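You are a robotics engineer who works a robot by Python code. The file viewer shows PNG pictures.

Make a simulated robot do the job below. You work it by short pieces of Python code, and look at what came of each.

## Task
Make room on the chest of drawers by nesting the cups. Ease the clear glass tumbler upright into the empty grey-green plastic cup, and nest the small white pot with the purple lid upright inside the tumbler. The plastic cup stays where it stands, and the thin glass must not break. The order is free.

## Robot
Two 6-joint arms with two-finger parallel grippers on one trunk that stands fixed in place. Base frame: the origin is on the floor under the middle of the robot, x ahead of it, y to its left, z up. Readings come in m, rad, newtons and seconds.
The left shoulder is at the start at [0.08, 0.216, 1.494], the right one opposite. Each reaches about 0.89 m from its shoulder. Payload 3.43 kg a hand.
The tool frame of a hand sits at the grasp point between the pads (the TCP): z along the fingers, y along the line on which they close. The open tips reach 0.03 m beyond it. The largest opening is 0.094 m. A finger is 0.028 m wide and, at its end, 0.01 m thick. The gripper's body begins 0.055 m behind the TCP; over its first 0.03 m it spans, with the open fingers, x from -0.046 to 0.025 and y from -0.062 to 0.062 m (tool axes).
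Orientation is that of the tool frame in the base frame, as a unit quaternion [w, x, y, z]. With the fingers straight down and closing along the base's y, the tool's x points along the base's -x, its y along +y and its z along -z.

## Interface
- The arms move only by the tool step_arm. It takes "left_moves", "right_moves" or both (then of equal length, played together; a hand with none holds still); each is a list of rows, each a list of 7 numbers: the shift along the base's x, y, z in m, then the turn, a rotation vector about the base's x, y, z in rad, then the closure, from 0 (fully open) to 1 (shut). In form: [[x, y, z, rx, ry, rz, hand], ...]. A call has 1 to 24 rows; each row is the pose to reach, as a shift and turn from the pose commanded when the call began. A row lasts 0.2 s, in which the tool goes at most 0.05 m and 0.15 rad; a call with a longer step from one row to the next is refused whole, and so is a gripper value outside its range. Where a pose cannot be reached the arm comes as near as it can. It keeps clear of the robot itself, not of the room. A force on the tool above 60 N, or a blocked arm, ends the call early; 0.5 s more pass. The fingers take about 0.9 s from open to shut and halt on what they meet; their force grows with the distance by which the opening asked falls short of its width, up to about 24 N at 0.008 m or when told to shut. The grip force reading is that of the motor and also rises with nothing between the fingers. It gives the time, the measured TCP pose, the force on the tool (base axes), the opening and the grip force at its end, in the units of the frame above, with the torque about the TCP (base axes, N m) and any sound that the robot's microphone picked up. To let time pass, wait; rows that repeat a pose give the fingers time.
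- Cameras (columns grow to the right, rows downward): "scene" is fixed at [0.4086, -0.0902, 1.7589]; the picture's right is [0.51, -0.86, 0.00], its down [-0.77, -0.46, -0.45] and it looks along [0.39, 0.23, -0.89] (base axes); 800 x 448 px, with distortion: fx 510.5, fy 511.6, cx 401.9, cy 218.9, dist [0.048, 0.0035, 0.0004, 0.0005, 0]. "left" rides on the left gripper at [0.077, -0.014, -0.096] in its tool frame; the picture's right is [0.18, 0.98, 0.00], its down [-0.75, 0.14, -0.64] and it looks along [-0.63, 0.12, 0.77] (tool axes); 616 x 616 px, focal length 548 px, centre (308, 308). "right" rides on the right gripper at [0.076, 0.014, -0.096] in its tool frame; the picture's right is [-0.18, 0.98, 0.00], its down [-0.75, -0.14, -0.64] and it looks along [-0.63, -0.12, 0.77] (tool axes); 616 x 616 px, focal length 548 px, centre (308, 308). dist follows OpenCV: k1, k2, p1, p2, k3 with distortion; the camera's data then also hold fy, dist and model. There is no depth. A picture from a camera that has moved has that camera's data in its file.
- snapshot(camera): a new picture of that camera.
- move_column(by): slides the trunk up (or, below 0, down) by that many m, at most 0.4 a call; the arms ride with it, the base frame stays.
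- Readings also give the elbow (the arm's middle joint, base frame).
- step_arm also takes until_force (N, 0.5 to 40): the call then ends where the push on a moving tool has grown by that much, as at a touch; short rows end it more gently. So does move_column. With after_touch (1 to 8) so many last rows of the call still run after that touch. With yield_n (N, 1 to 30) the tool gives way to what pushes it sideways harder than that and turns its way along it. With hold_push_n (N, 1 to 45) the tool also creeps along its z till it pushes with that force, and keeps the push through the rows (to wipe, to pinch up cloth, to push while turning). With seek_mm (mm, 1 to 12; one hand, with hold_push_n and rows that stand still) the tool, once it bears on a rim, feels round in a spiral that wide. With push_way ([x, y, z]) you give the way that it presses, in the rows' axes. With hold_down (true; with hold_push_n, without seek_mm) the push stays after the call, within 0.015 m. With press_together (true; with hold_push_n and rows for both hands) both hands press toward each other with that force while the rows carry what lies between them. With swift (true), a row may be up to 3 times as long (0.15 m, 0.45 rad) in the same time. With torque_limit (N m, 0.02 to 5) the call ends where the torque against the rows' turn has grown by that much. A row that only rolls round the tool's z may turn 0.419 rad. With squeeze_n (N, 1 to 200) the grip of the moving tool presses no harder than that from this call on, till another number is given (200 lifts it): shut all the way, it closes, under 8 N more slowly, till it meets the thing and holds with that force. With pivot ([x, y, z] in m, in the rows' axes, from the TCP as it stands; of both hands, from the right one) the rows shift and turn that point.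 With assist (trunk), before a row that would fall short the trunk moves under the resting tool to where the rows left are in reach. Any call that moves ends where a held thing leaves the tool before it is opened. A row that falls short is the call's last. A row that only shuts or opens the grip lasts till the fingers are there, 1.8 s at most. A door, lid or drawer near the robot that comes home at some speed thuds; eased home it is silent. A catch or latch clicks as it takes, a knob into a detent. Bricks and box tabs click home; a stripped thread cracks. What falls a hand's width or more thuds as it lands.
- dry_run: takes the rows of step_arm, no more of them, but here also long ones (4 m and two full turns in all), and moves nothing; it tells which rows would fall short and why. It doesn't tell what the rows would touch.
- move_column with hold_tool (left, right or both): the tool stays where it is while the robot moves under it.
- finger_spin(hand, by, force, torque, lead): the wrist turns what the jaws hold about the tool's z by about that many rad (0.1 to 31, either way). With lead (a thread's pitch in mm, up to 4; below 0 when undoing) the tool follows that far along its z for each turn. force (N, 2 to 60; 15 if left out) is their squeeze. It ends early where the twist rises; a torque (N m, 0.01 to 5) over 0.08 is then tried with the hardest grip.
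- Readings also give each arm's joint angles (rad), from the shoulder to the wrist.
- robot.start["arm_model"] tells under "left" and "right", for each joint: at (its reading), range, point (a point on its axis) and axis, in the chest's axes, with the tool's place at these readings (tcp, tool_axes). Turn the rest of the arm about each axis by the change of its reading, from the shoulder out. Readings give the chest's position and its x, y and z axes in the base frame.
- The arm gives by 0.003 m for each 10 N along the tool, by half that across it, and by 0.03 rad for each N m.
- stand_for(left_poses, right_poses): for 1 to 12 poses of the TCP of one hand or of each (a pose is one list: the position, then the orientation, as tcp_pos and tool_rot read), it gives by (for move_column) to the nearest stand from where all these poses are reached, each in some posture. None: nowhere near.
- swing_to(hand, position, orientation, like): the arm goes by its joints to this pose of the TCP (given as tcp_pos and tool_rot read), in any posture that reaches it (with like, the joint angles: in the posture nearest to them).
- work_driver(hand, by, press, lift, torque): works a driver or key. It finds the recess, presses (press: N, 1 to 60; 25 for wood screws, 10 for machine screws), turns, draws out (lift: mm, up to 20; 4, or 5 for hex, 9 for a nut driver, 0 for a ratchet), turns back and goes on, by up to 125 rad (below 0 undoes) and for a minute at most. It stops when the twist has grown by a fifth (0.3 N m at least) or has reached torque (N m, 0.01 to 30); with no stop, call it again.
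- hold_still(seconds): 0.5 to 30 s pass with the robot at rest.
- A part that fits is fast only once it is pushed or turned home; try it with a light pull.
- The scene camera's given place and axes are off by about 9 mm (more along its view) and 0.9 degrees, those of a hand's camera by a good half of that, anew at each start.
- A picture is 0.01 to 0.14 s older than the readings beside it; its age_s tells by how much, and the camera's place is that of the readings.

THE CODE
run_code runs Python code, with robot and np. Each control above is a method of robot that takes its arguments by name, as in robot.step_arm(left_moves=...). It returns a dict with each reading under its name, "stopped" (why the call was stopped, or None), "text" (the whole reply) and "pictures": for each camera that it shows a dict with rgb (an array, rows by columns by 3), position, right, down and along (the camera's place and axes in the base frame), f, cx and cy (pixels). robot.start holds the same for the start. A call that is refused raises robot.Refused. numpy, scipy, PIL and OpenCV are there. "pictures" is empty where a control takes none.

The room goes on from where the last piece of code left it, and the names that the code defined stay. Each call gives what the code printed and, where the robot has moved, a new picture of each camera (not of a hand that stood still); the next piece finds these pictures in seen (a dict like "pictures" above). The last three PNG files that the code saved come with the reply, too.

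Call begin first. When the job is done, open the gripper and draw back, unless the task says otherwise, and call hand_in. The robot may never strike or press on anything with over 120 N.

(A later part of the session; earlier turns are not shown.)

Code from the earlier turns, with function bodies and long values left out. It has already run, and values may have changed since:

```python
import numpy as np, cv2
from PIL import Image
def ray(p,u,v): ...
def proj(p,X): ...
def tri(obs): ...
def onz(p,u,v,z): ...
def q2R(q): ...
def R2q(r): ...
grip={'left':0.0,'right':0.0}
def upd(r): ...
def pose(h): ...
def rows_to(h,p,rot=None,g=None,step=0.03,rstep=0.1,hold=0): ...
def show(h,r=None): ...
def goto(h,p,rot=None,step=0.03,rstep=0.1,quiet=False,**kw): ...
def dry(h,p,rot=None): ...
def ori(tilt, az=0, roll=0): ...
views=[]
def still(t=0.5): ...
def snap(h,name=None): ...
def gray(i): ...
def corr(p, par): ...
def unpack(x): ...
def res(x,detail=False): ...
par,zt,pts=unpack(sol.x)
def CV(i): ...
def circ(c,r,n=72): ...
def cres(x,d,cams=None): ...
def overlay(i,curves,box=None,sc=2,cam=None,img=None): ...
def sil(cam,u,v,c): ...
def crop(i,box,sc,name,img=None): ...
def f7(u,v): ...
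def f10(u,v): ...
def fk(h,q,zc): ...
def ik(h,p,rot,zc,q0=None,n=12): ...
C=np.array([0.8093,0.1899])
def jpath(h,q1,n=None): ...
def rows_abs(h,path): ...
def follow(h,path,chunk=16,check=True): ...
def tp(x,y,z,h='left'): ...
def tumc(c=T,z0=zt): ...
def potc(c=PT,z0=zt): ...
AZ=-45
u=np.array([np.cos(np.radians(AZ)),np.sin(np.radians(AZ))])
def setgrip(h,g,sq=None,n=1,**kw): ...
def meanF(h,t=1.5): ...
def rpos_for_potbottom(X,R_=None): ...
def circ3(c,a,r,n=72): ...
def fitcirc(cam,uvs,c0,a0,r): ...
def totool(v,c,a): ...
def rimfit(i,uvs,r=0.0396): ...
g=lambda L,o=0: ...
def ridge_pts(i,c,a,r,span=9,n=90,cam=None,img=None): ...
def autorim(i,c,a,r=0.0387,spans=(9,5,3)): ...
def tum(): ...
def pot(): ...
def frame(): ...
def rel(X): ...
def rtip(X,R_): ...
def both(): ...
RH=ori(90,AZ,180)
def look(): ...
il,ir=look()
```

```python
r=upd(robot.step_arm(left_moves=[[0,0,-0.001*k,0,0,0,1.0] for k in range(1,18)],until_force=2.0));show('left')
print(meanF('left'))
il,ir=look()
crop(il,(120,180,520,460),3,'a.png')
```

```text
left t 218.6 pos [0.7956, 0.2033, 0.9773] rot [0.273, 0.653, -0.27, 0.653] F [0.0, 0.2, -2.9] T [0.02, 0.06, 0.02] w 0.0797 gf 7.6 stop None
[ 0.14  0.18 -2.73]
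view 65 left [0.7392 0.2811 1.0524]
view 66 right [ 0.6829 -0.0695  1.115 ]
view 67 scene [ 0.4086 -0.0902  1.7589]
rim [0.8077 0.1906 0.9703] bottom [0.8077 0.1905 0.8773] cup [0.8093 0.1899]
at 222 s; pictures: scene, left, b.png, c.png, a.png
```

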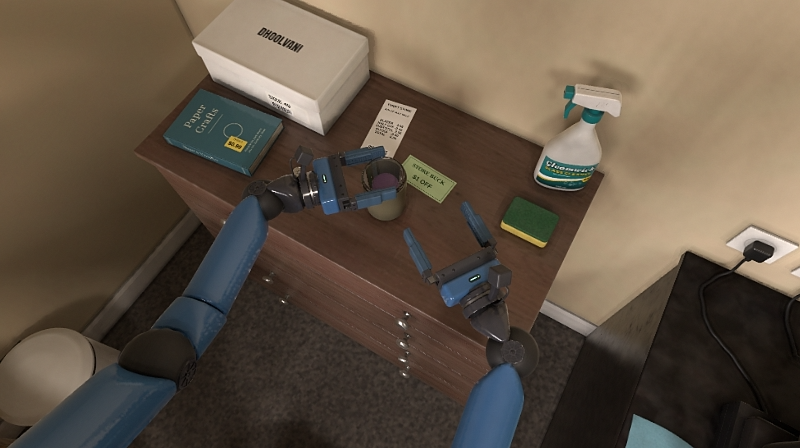

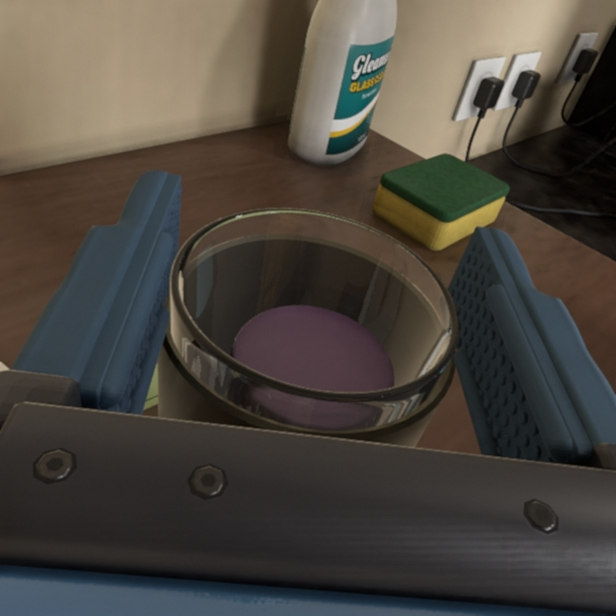

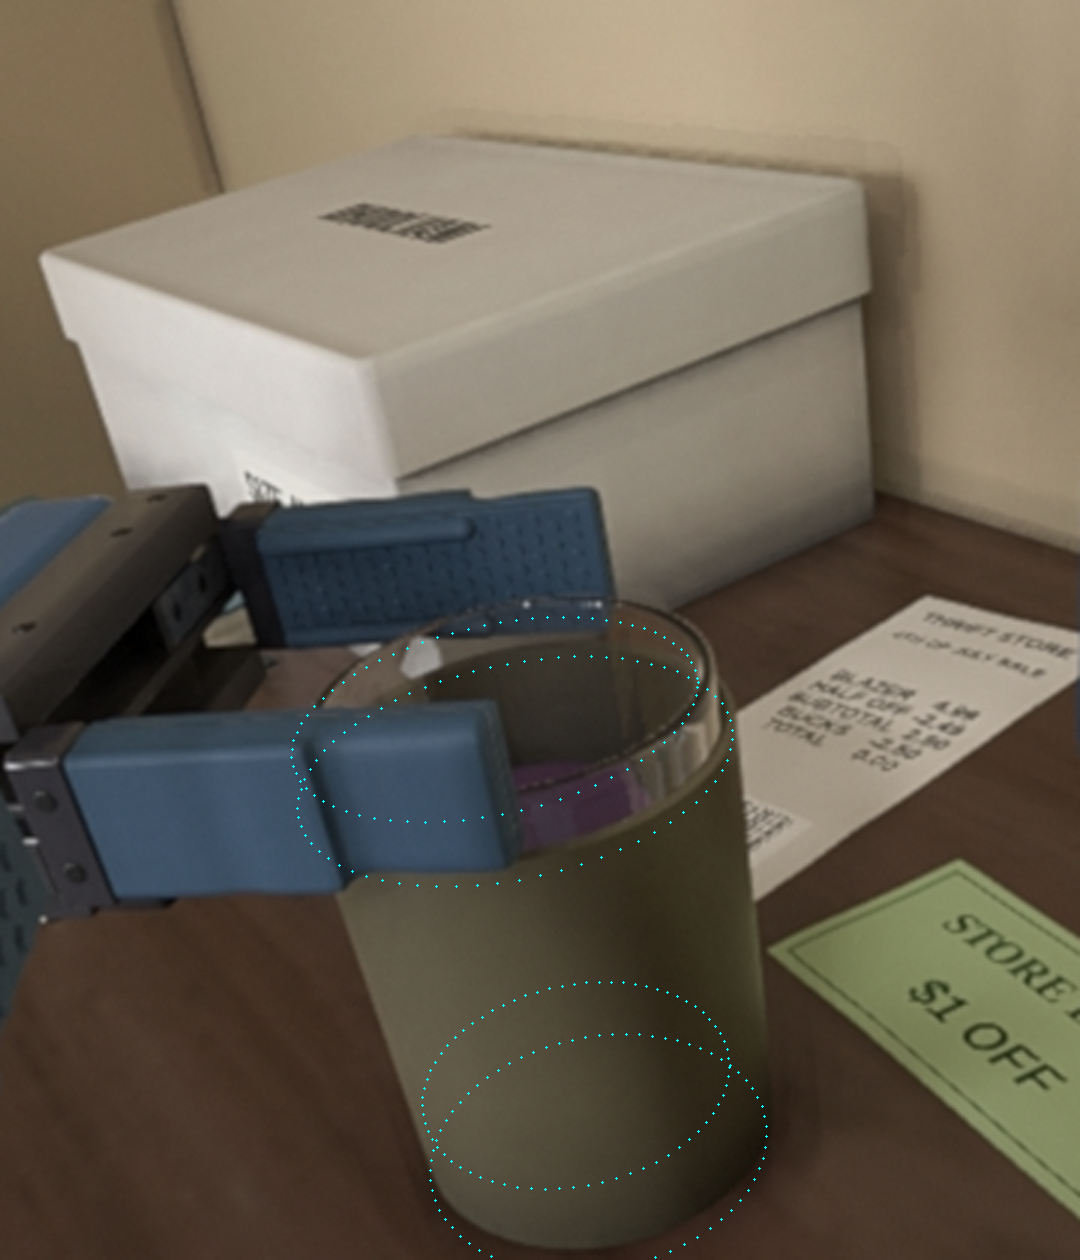

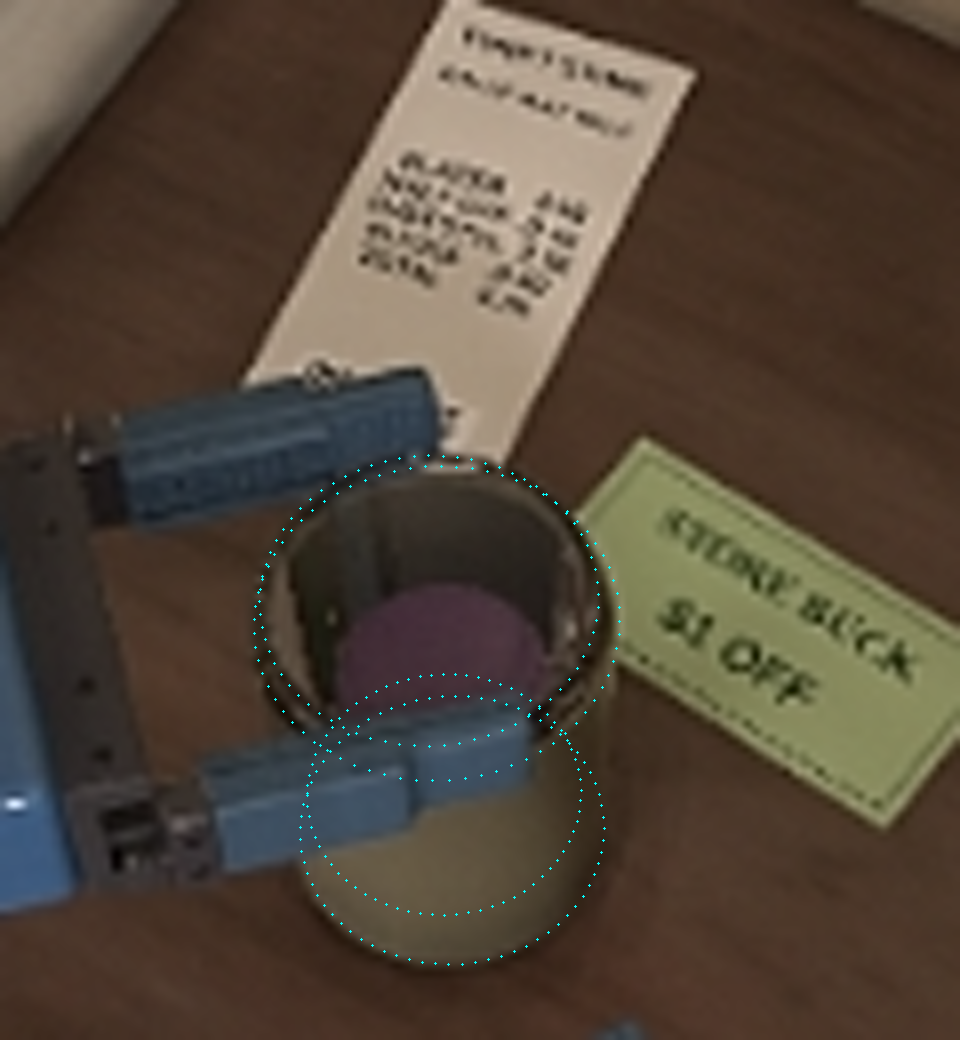

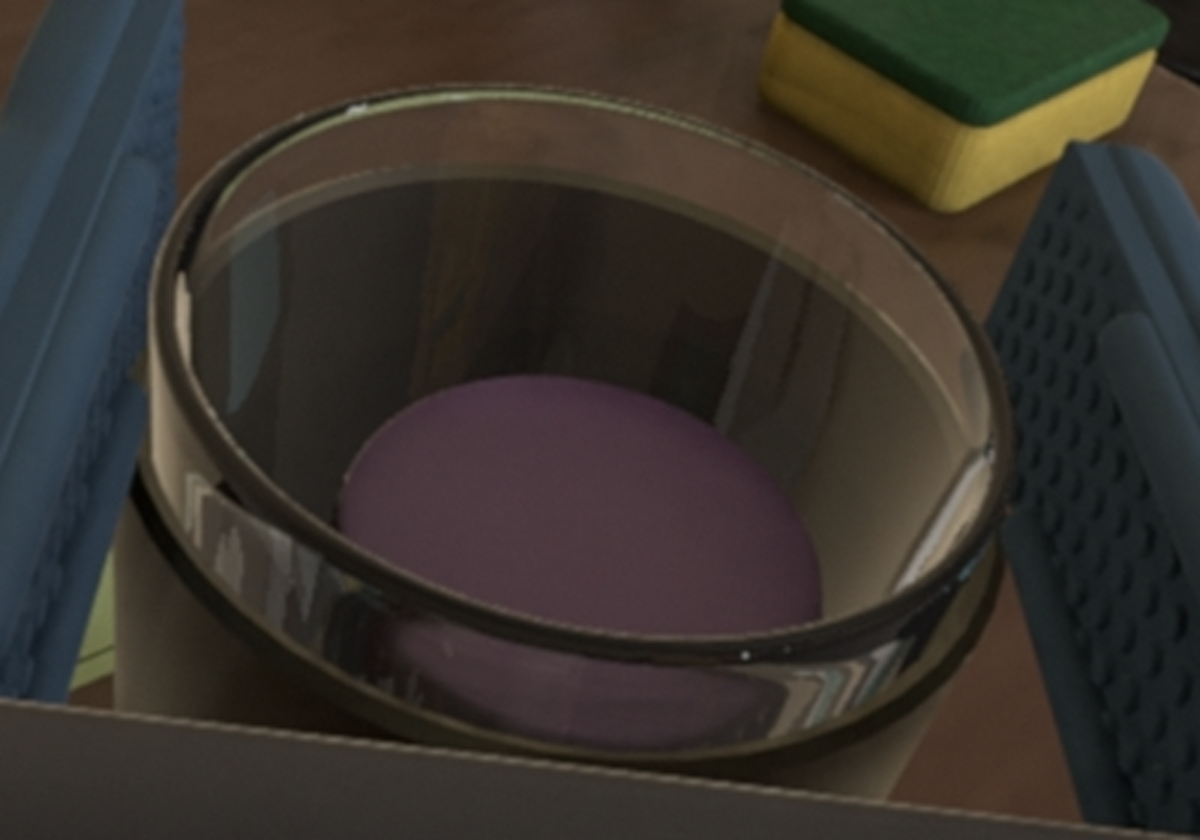

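```python
r=upd(robot.step_arm(left_moves=[[0,0,-0.0005*k,0,0,0,1.0] for k in range(1,13)],until_force=2.0));show('left')
print(meanF('left'))
il,ir=look()
crop(il,(120,180,520,460),3,'a.png')
```

```text
left t 224.2 pos [0.7976, 0.2033, 0.9749] rot [0.272, 0.652, -0.272, 0.654] F [0.1, 0.6, -1.9] T [0.06, -0.01, 0.0] w 0.0797 gf 6.9 stop stopped in row 11 (left hand): the force on the tool changed by as much as was asked; the commanded pose now lies on the row's line, as far along as the tool got
[ 0.14  0.36 -1.67]
view 68 left [0.7396 0.2819 1.0506]
view 69 right [ 0.6827 -0.0696  1.1151]
view 70 scene [ 0.4086 -0.0902  1.7589]
rim [0.8096 0.1906 0.9679] bottom [0.8097 0.1905 0.8749] cup [0.8093 0.1899]
at 227 s; pictures: scene, left, b.png, c.png, a.png
```

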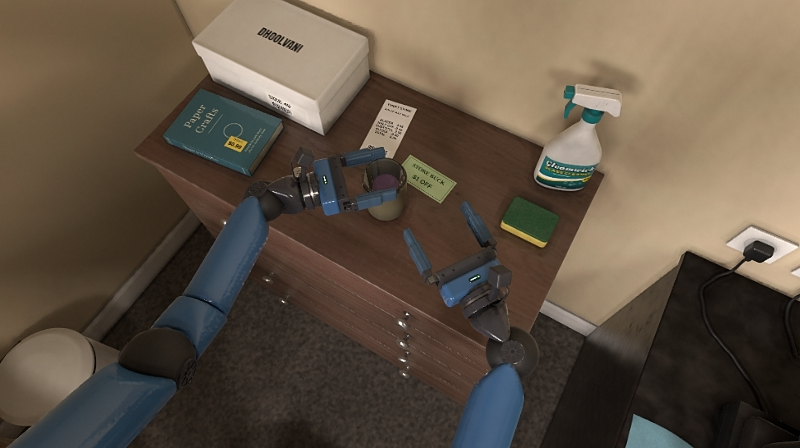

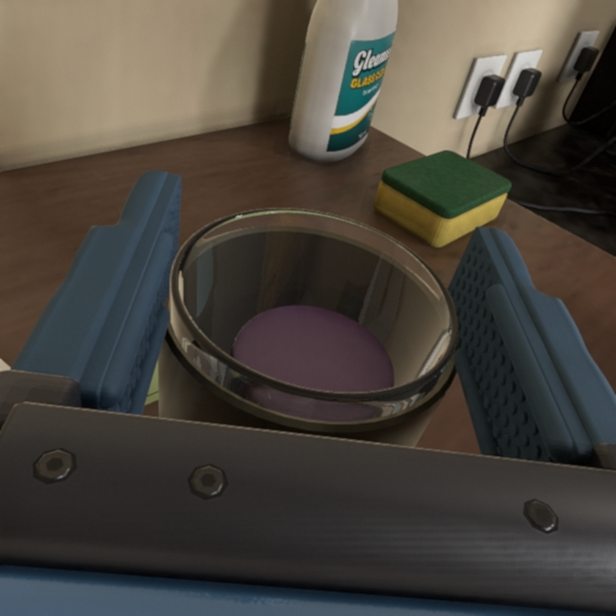

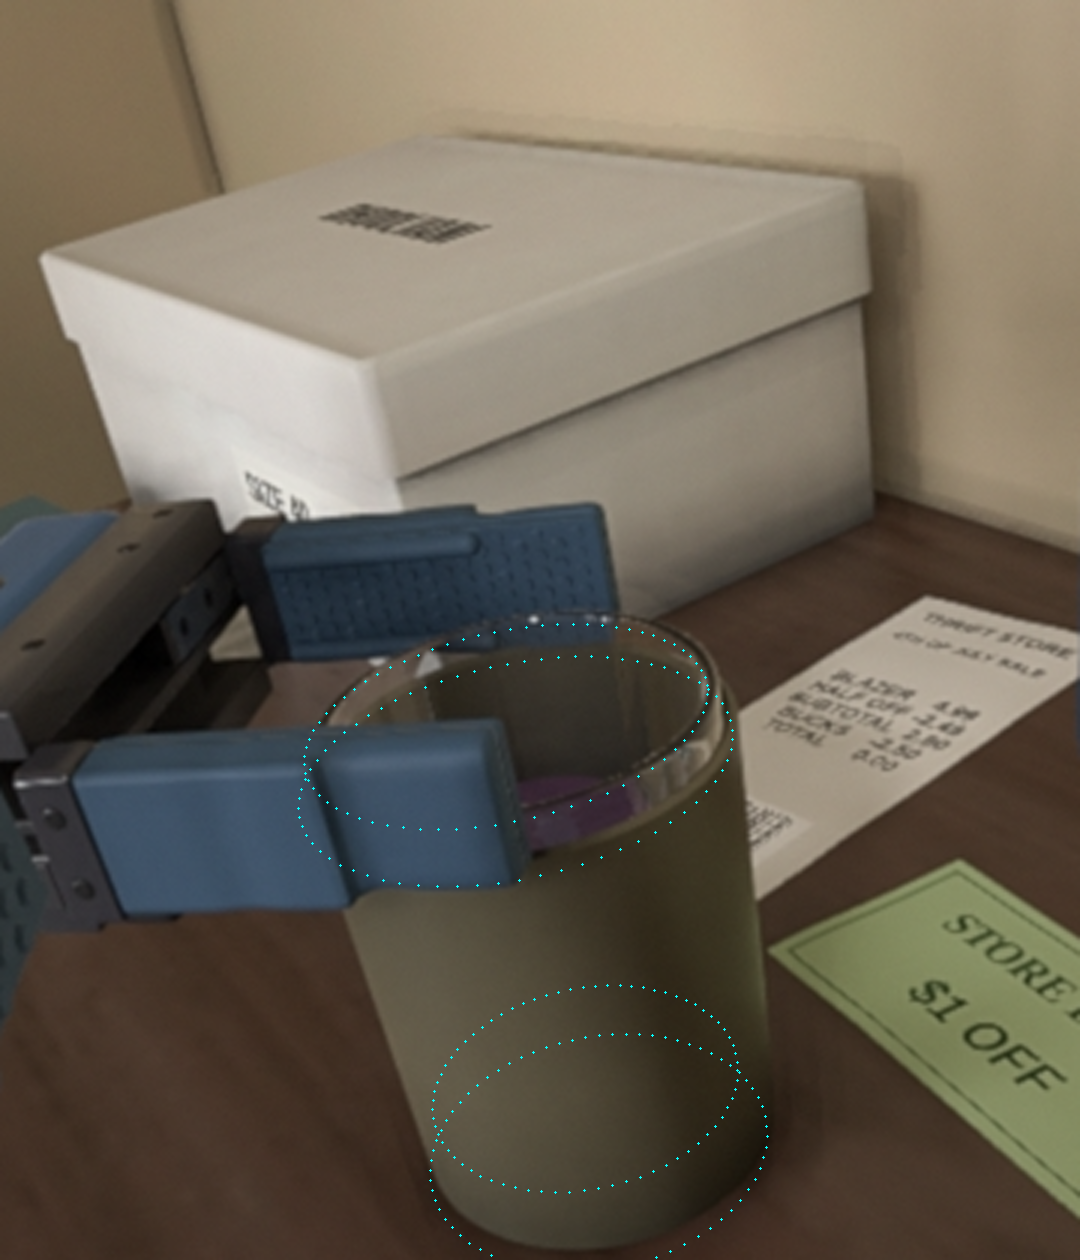

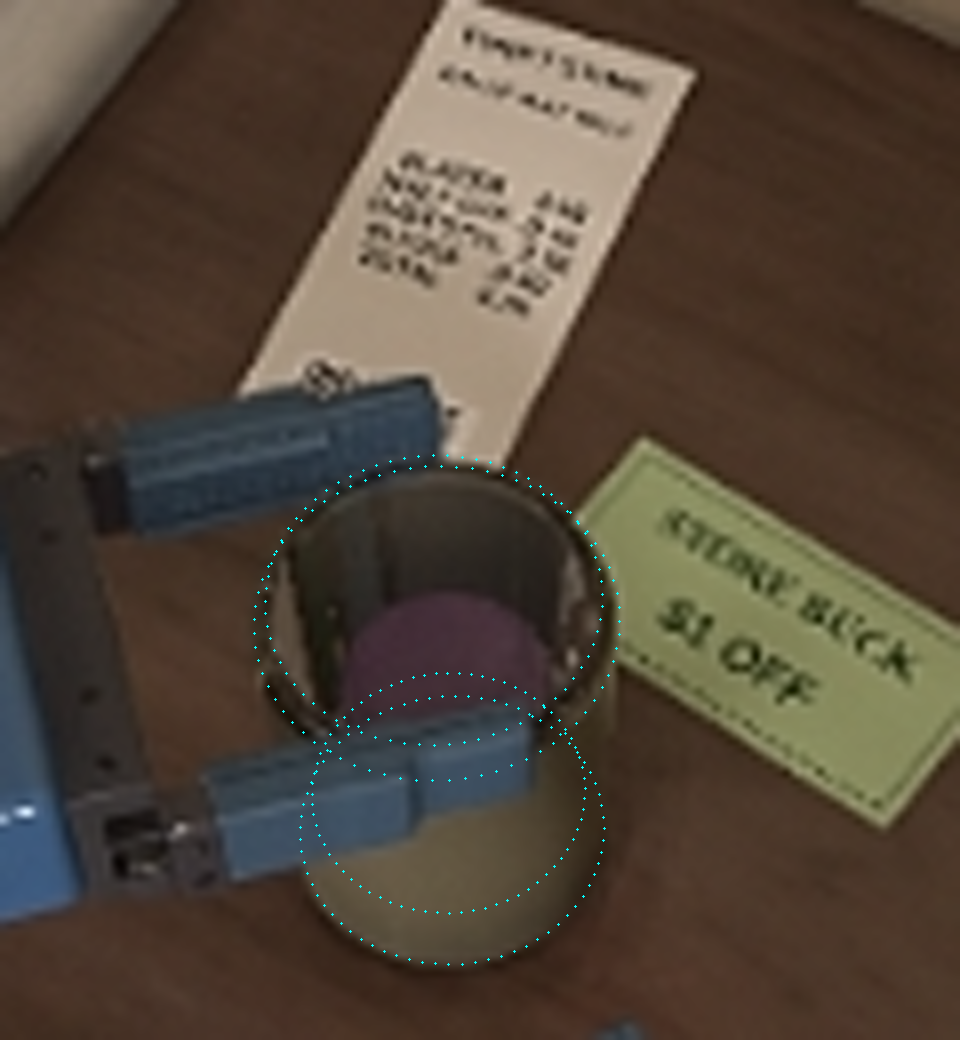

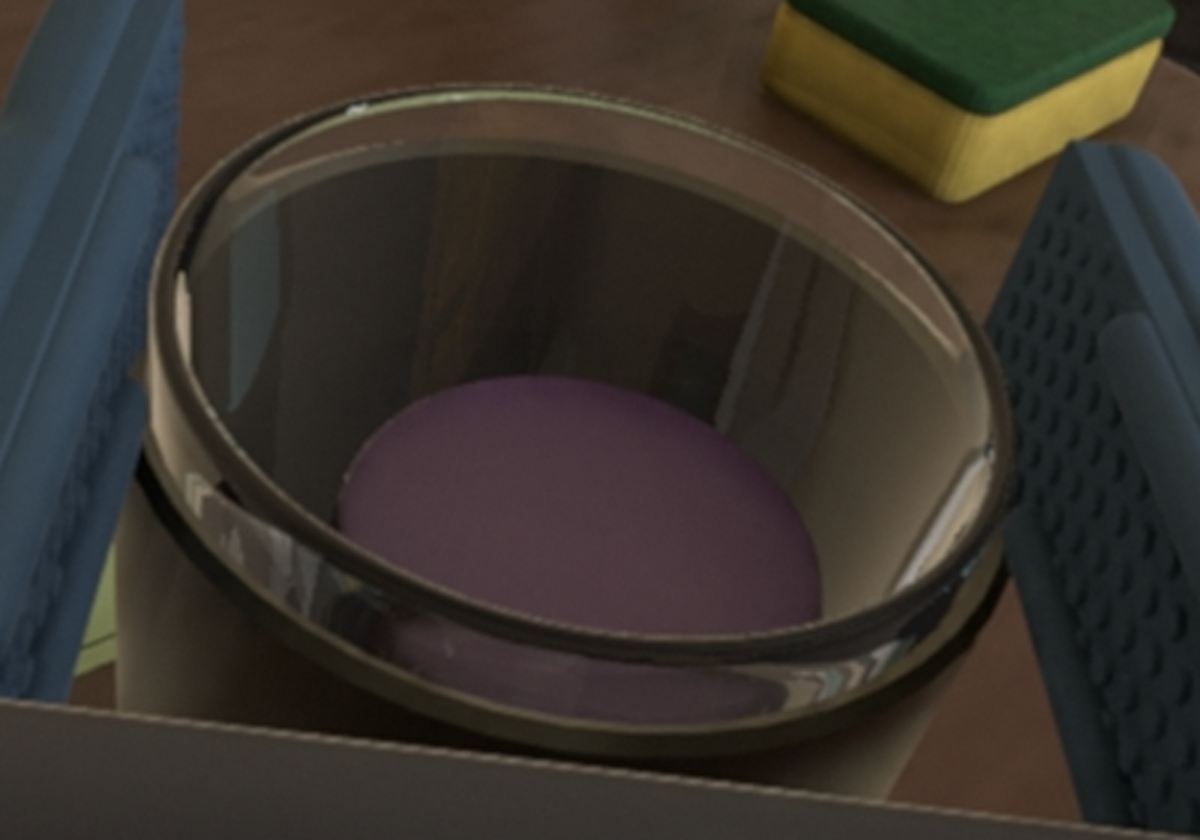

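```python
for sq in (4,3,2.5,2.1,1.8,1.5,1.25,1.0):
    r=upd(robot.step_arm(left_moves=[[0,0,0,0,0,0,1.0]]*6,squeeze_n=sq))
    print(sq,r['left_grip_width'],r['left_grip_force'],r.get('left_mean force'),r['stopped'],[x for x in r['text'].split('\n') if 'sound' in x or 'hear' in x])
    if r['left_grip_width']<0.078 or r['stopped']: break
il,ir=look()
crop(il,(120,180,520,460),3,'a.png')
```

```text
4 0.0799 5.0 [-0.55, -0.43, -1.74] None []
3 0.0799 4.3 [-0.31, -0.45, -2.03] None []
2.5 0.08 2.5 [0.28, 0.37, -1.84] None []
2.1 0.08 2.3 [0.52, 0.54, -1.34] None []
1.8 0.08 2.4 [0.24, 0.59, -1.51] None []
1.5 0.08 3.2 [0.25, 0.55, -1.34] None []
1.25 0.08 2.7 [0.12, 0.22, -1.56] None []
1.0 0.08 2.3 [0.28, 0.36, -1.72] None []
view 71 left [0.7401 0.2823 1.0502]
view 72 right [ 0.6827 -0.0695  1.1151]
view 73 scene [ 0.4086 -0.0902  1.7589]
rim [0.8097 0.1908 0.968 ] bottom [0.8096 0.191  0.875 ] cup [0.8093 0.1899]
at 239 s; pictures: scene, left, b.png, c.png, a.png
```

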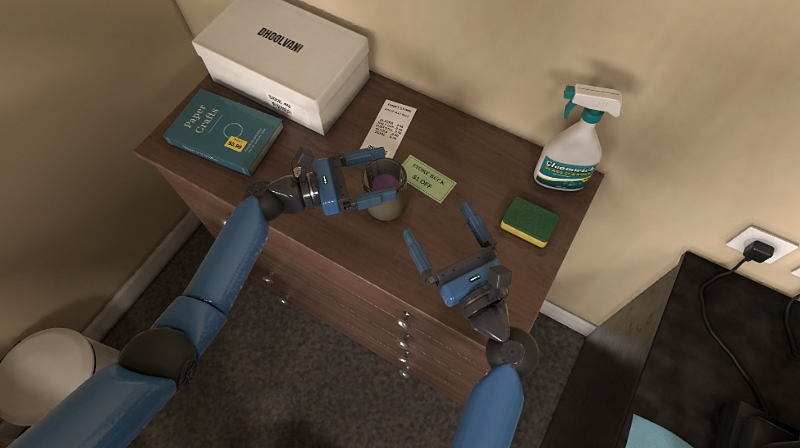

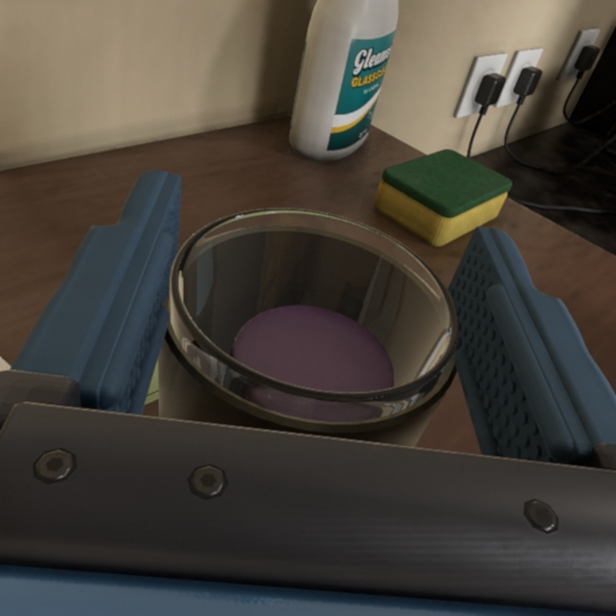

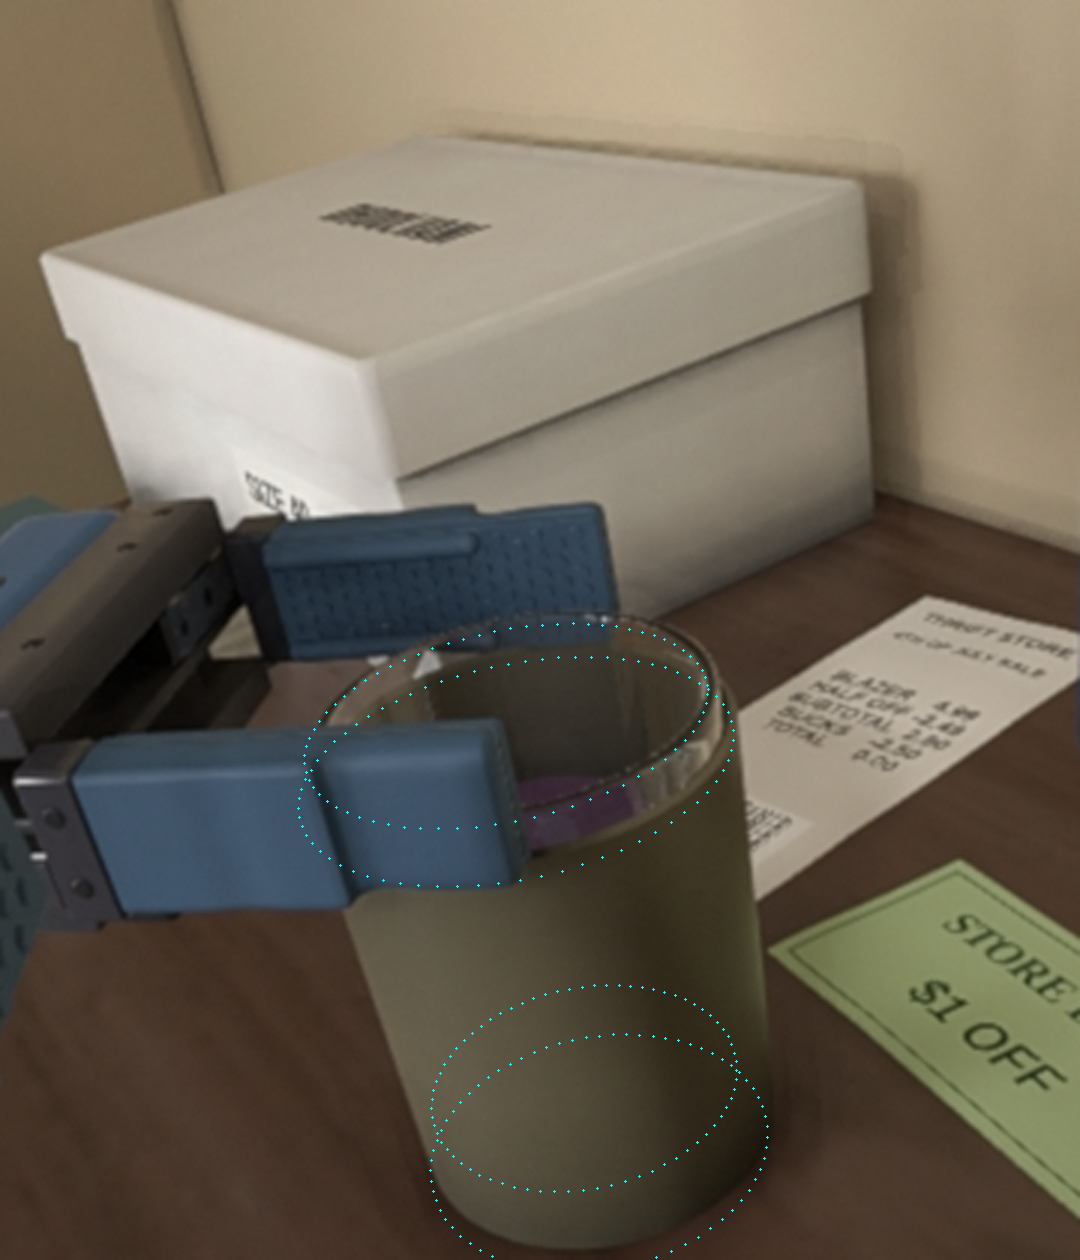

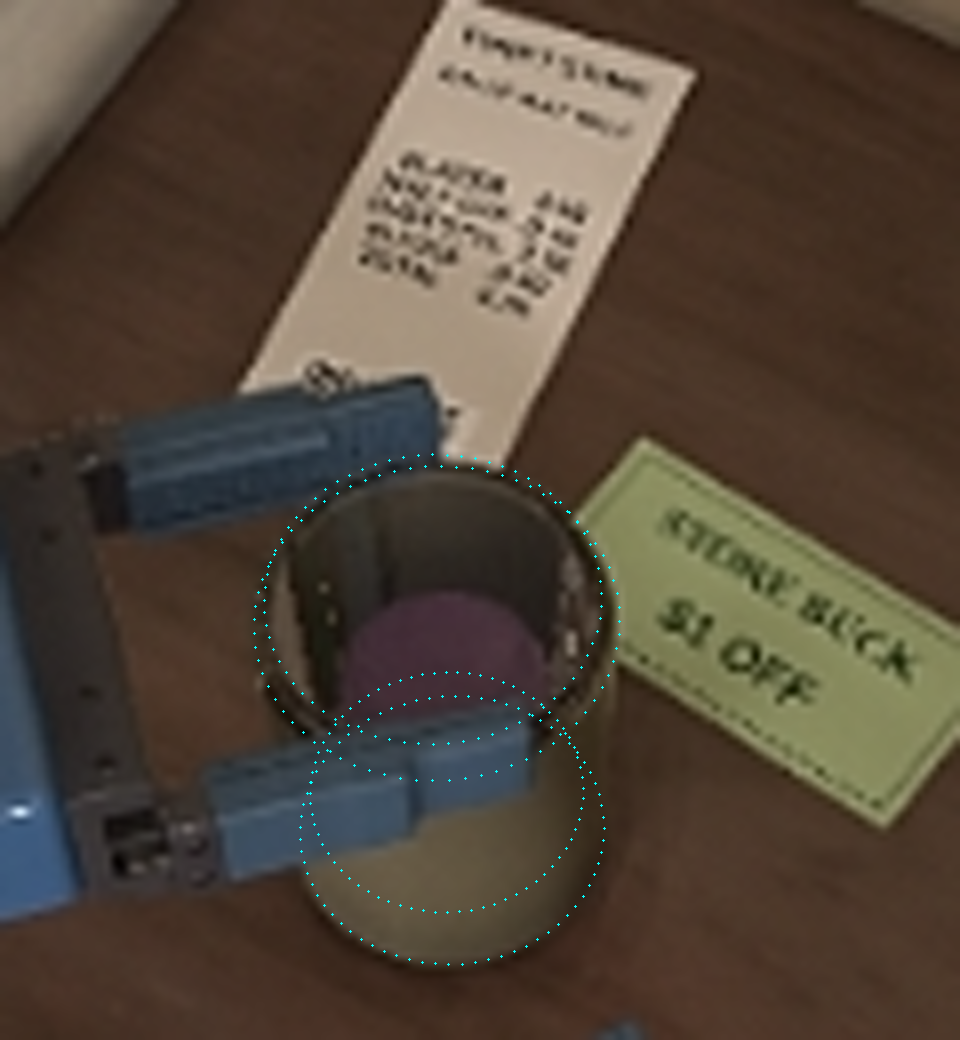

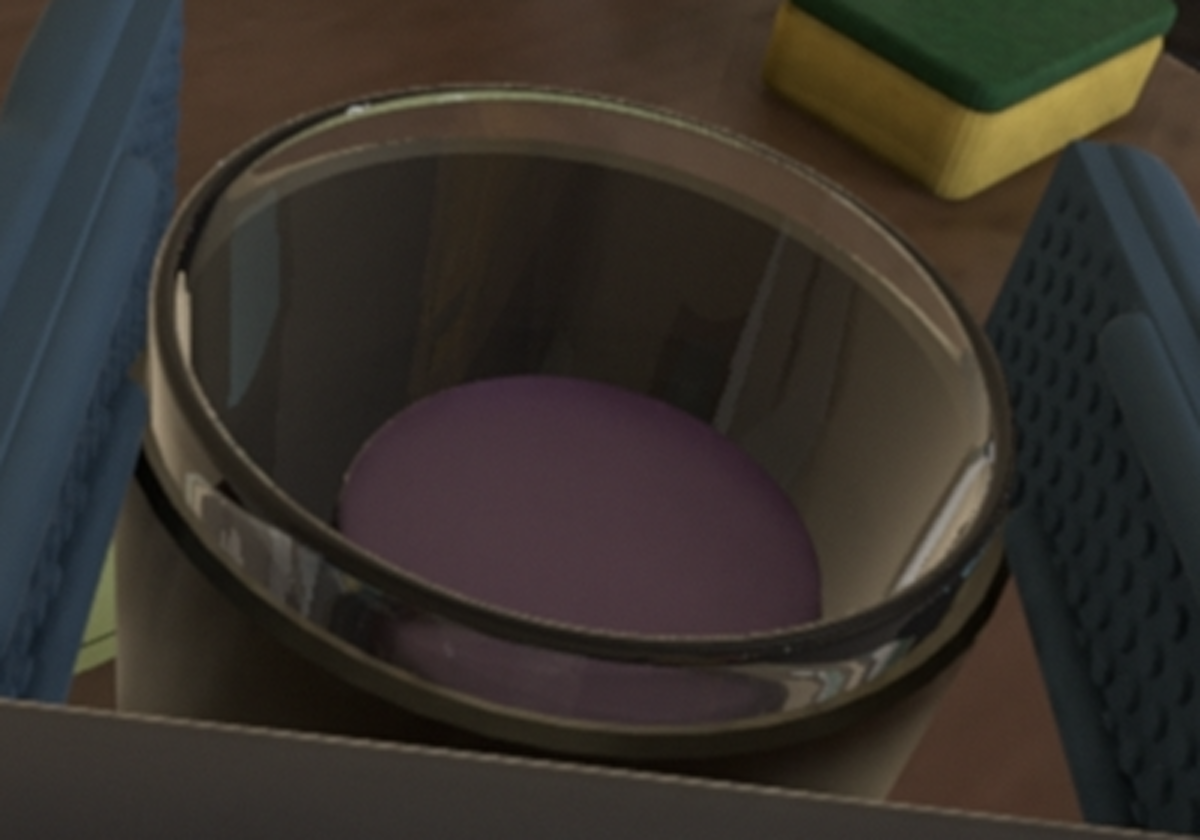

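```python
gs=list(np.linspace(0.2,0.1,16))
r=upd(robot.step_arm(left_moves=[[0,0,0,0,0,0,float(g)] for g in gs]));grip['left']=0.1
print(r['text'])
r=still(1.0);print(r['text'])
il,ir=look()
crop(il,(120,180,520,460),3,'a.png')
```

```text
time_s: 244.1
left_tcp_pos: [0.7965, 0.203, 0.975]
left_tool_rot: [0.27, 0.653, -0.273, 0.653]
left_contact_force: [-0.4, -0.9, 0.4]
left_mean force: [0.04, 0.06, -0.66]
left_torque: [0.02, 0.0, -0.01]
left_grip_width: 0.0848
left_grip_force: 0.1
left_joint angles: [0.229, 0.759, 0.0, 0.698, 1.639, -1.019, 1.433]
left_elbow: [0.3498, 0.2782, 1.0465]
right_tcp_pos: [0.7248, 0.0249, 1.0472]
right_tool_rot: [-0.352, 0.594, 0.325, 0.646]
right_contact_force: [-0.6, 0.4, 0.1]
right_mean force: [-0.01, 0.06, -0.07]
right_torque: [0.0, -0.04, 0.01]
right_grip_width: 0.0939
right_grip_force: 0.0
right_joint angles: [-0.127, 0.55, 0.0, 1.246, 1.487, -0.867, 1.794]
right_elbow: [0.2961, -0.1878, 0.9977]
left joints allow a turn about the tool's z of: [4.363, -1.571]
trunk travel left (down, up): [-0.617, 0.223]
chest position: [-0.001, 0.0006, 1.285]
chest axes: [[1.0, 0.0, -0.0003], [0.0, 1.0, -0.0001], [0.0003, 0.0001, 1.0]]
time_s: 245.1
left_tcp_pos: [0.7965, 0.2029, 0.9752]
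left_tool_rot: [0.27, 0.653, -0.274, 0.653]
left_contact_force: [0.1, 0.5, 0.1]
left_mean force: [0.0, -0.09, 0.05]
left_torque: [-0.01, 0.04, -0.02]
left_grip_width: 0.0848
left_grip_force: 0.0
left_joint angles: [0.229, 0.759, 0.0, 0.698, 1.639, -1.021, 1.433]
left_elbow: [0.3498, 0.2782, 1.0465]
right_tcp_pos: [0.7248, 0.0249, 1.0472]
right_tool_rot: [-0.352, 0.594, 0.325, 0.646]
right_contact_force: [-0.1, -0.5, 1.2]
right_mean force: [-0.07, 0.03, 0.12]
right_torque: [0.01, 0.01, -0.02]
right_grip_width: 0.0939
right_grip_force: 0.1
right_joint angles: [-0.127, 0.55, 0.0, 1.246, 1.487, -0.867, 1.794]
right_elbow: [0.2961, -0.1878, 0.9977]
trunk travel left (down, up): [-0.617, 0.223]
chest position: [-0.001, 0.0005, 1.285]
chest axes: [[1.0, 0.0, -0.0003], [0.0, 1.0, 0.0], [0.0003, 0.0, 1.0]]
view 74 left [0.7391 0.2823 1.0507]
view 75 right [ 0.6825 -0.0696  1.1153]
view 76 scene [ 0.4086 -0.0902  1.7589]
rim [0.8087 0.1903 0.9681] bottom [0.8089 0.1908 0.8751] cup [0.8093 0.1899]
at 247 s; pictures: scene, left, b.png, c.png, a.png
```

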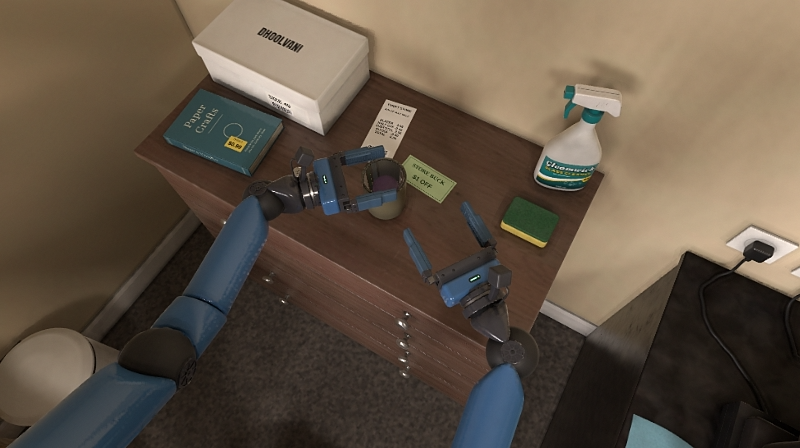

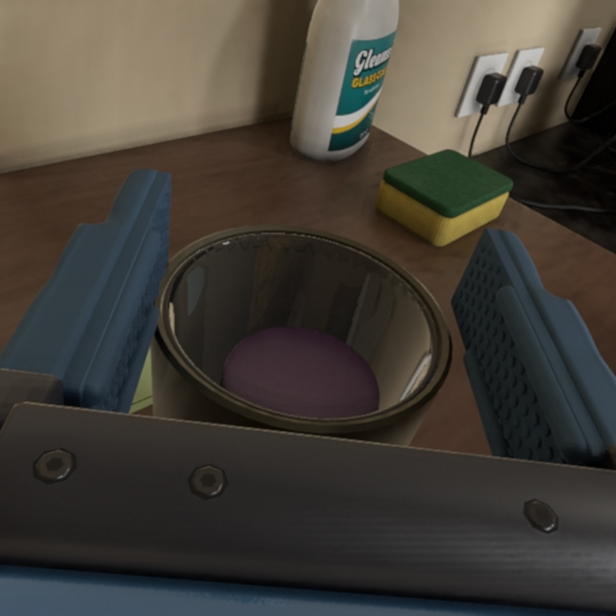

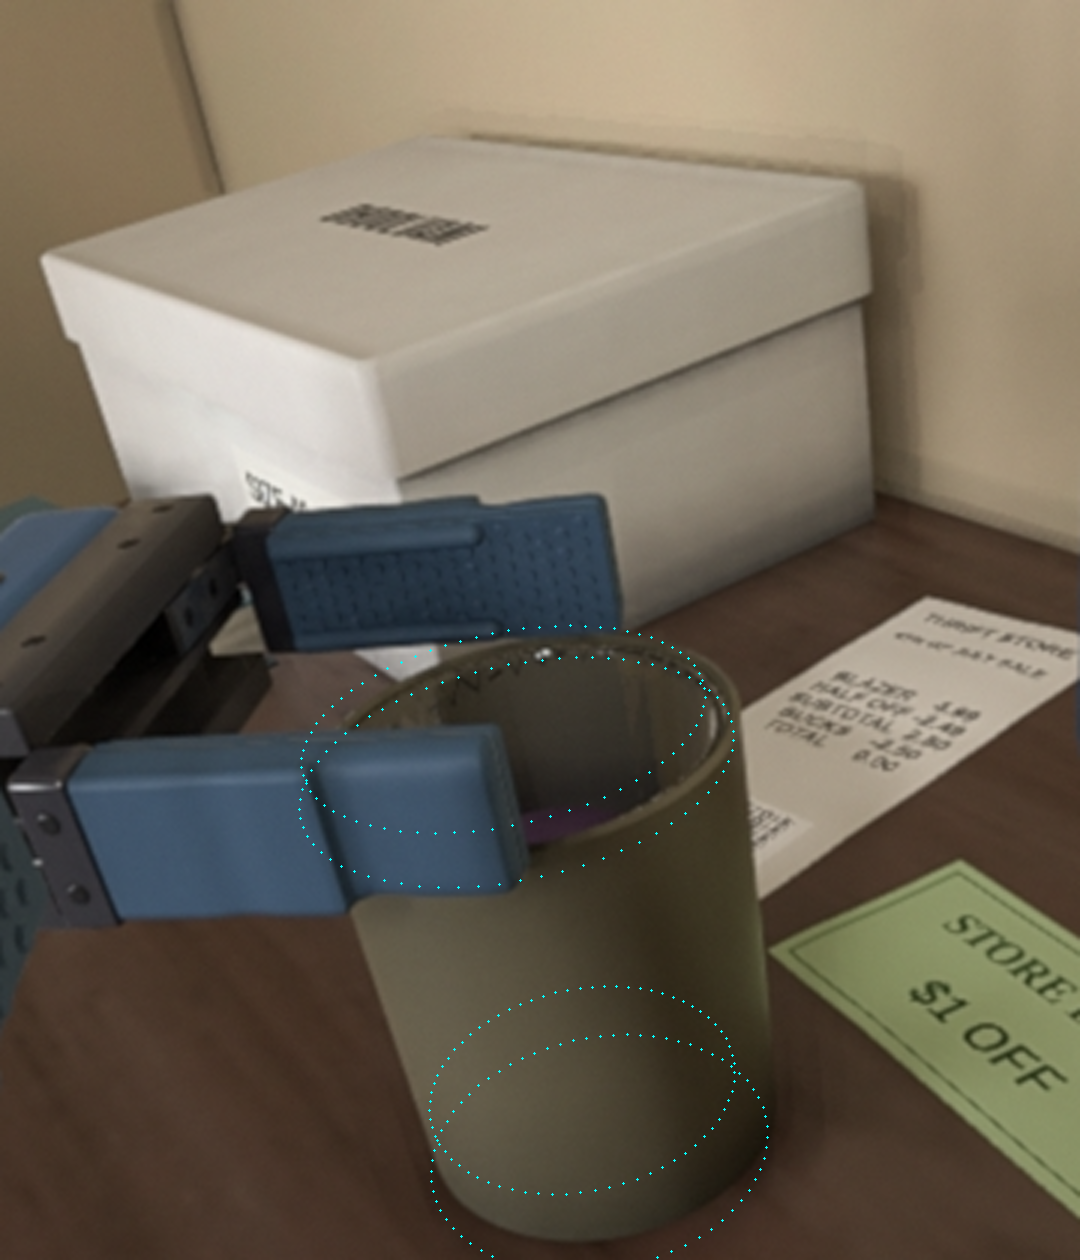

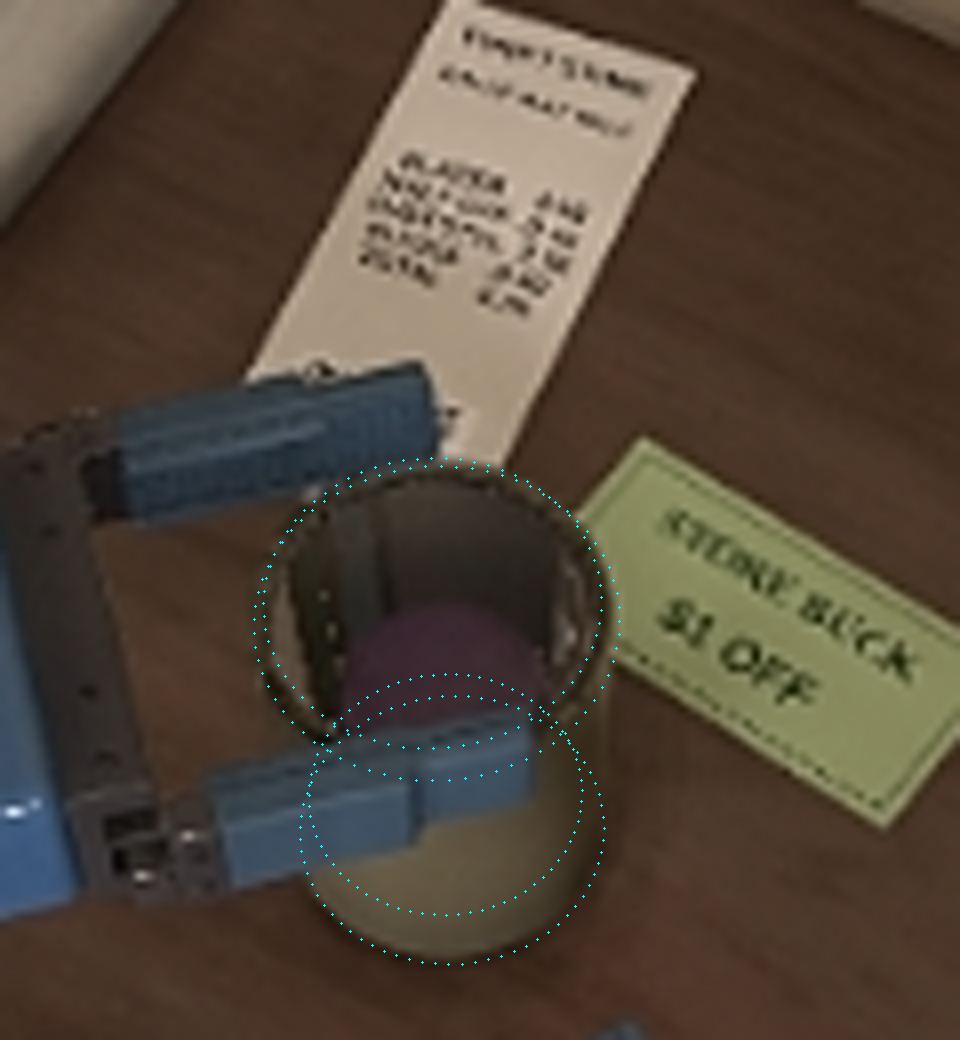

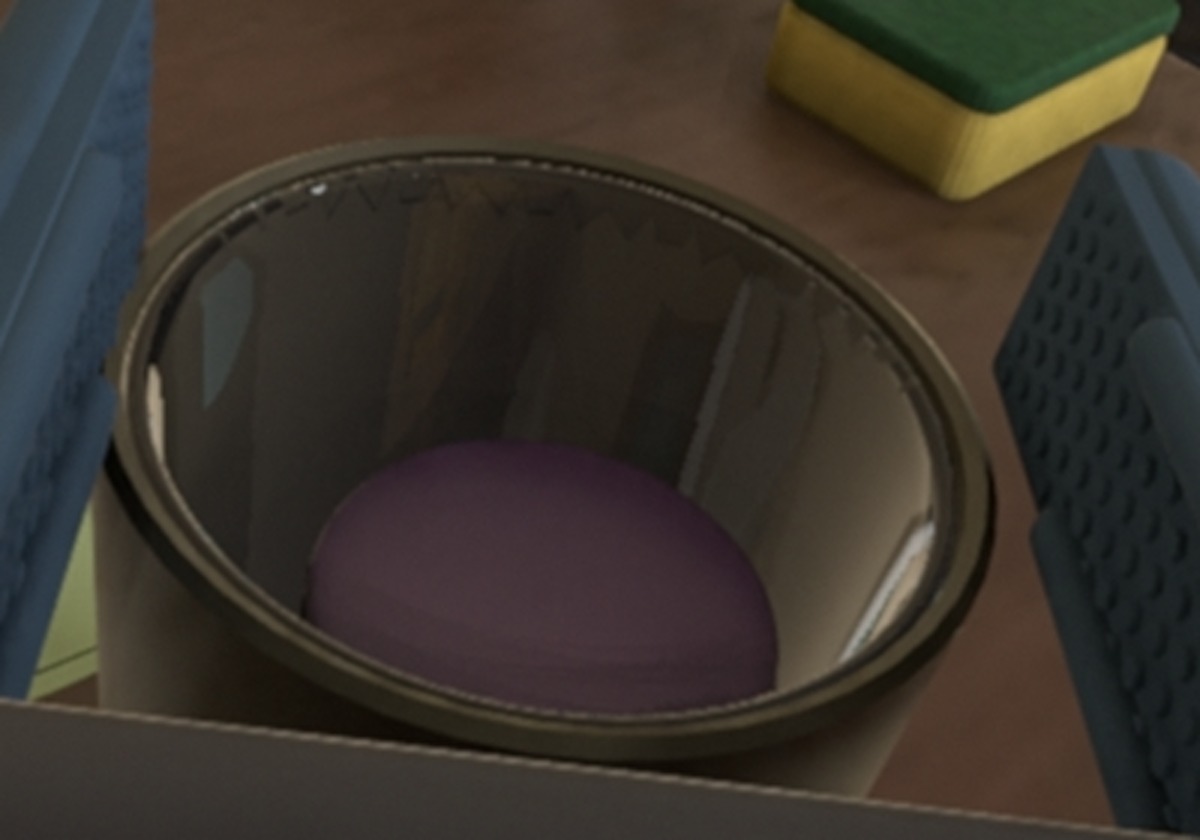

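```python
r=upd(robot.step_arm(left_moves=[[0,0,0.004*k,0,0,0,0.1] for k in range(1,6)]));show('left')
setgrip('left',0.0,200)
p,r_=pose('left')
goto('left',np.r_[C-0.03*u,1.04],ori(62,AZ,180),step=0.015,rstep=0.08)
pl=snap('left');il=len(views)-1
goto('right',[0.76,0.08,1.04],ori(70,57,180),step=0.02)
pr=snap('right');ir=len(views)-1
for i,nm in ((il,'a.png'),(ir,'b.png')):
    uv=proj(CV(i),np.r_[C,0.95])[0].astype(int);print(uv)
    b=(max(0,uv[0]-150),max(0,uv[1]-140),min(616,uv[0]+150),min(616,uv[1]+160))
    crop(i,b,4,nm,img=((views[i]['rgb']/255.)**0.7*255).astype(np.uint8))
```

```text
left t 248.0 pos [0.7964, 0.2038, 0.9949] rot [0.27, 0.652, -0.275, 0.653] F [0.4, 0.5, -0.4] T [0.0, 0.01, 0.0] w 0.0848 gf 0.0 stop None
left t 248.8 pos [0.7966, 0.2028, 0.9939] rot [0.27, 0.653, -0.273, 0.653] F [-0.1, -0.2, 0.6] T [0.01, 0.0, 0.0] w 0.094 gf 0.0 stop None
left t 250.6 pos [0.7868, 0.2117, 1.0406] rot [0.197, 0.79, -0.327, 0.479] F [0.6, 0.2, 0.1] T [0.02, -0.01, 0.01] w 0.094 gf 0.1 stop None
view 77 left [0.764  0.2569 1.1529]
right t 252.5 pos [0.7613, 0.0813, 1.0393] rot [-0.272, 0.721, 0.39, 0.503] F [0.3, -1.4, 0.7] T [0.0, 0.0, 0.01] w 0.0939 gf 0.0 stop None
view 78 right [0.7387 0.0184 1.1445]
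[292 323]
[277 191]
at 253 s; pictures: scene, right, left, a.png, b.png
```

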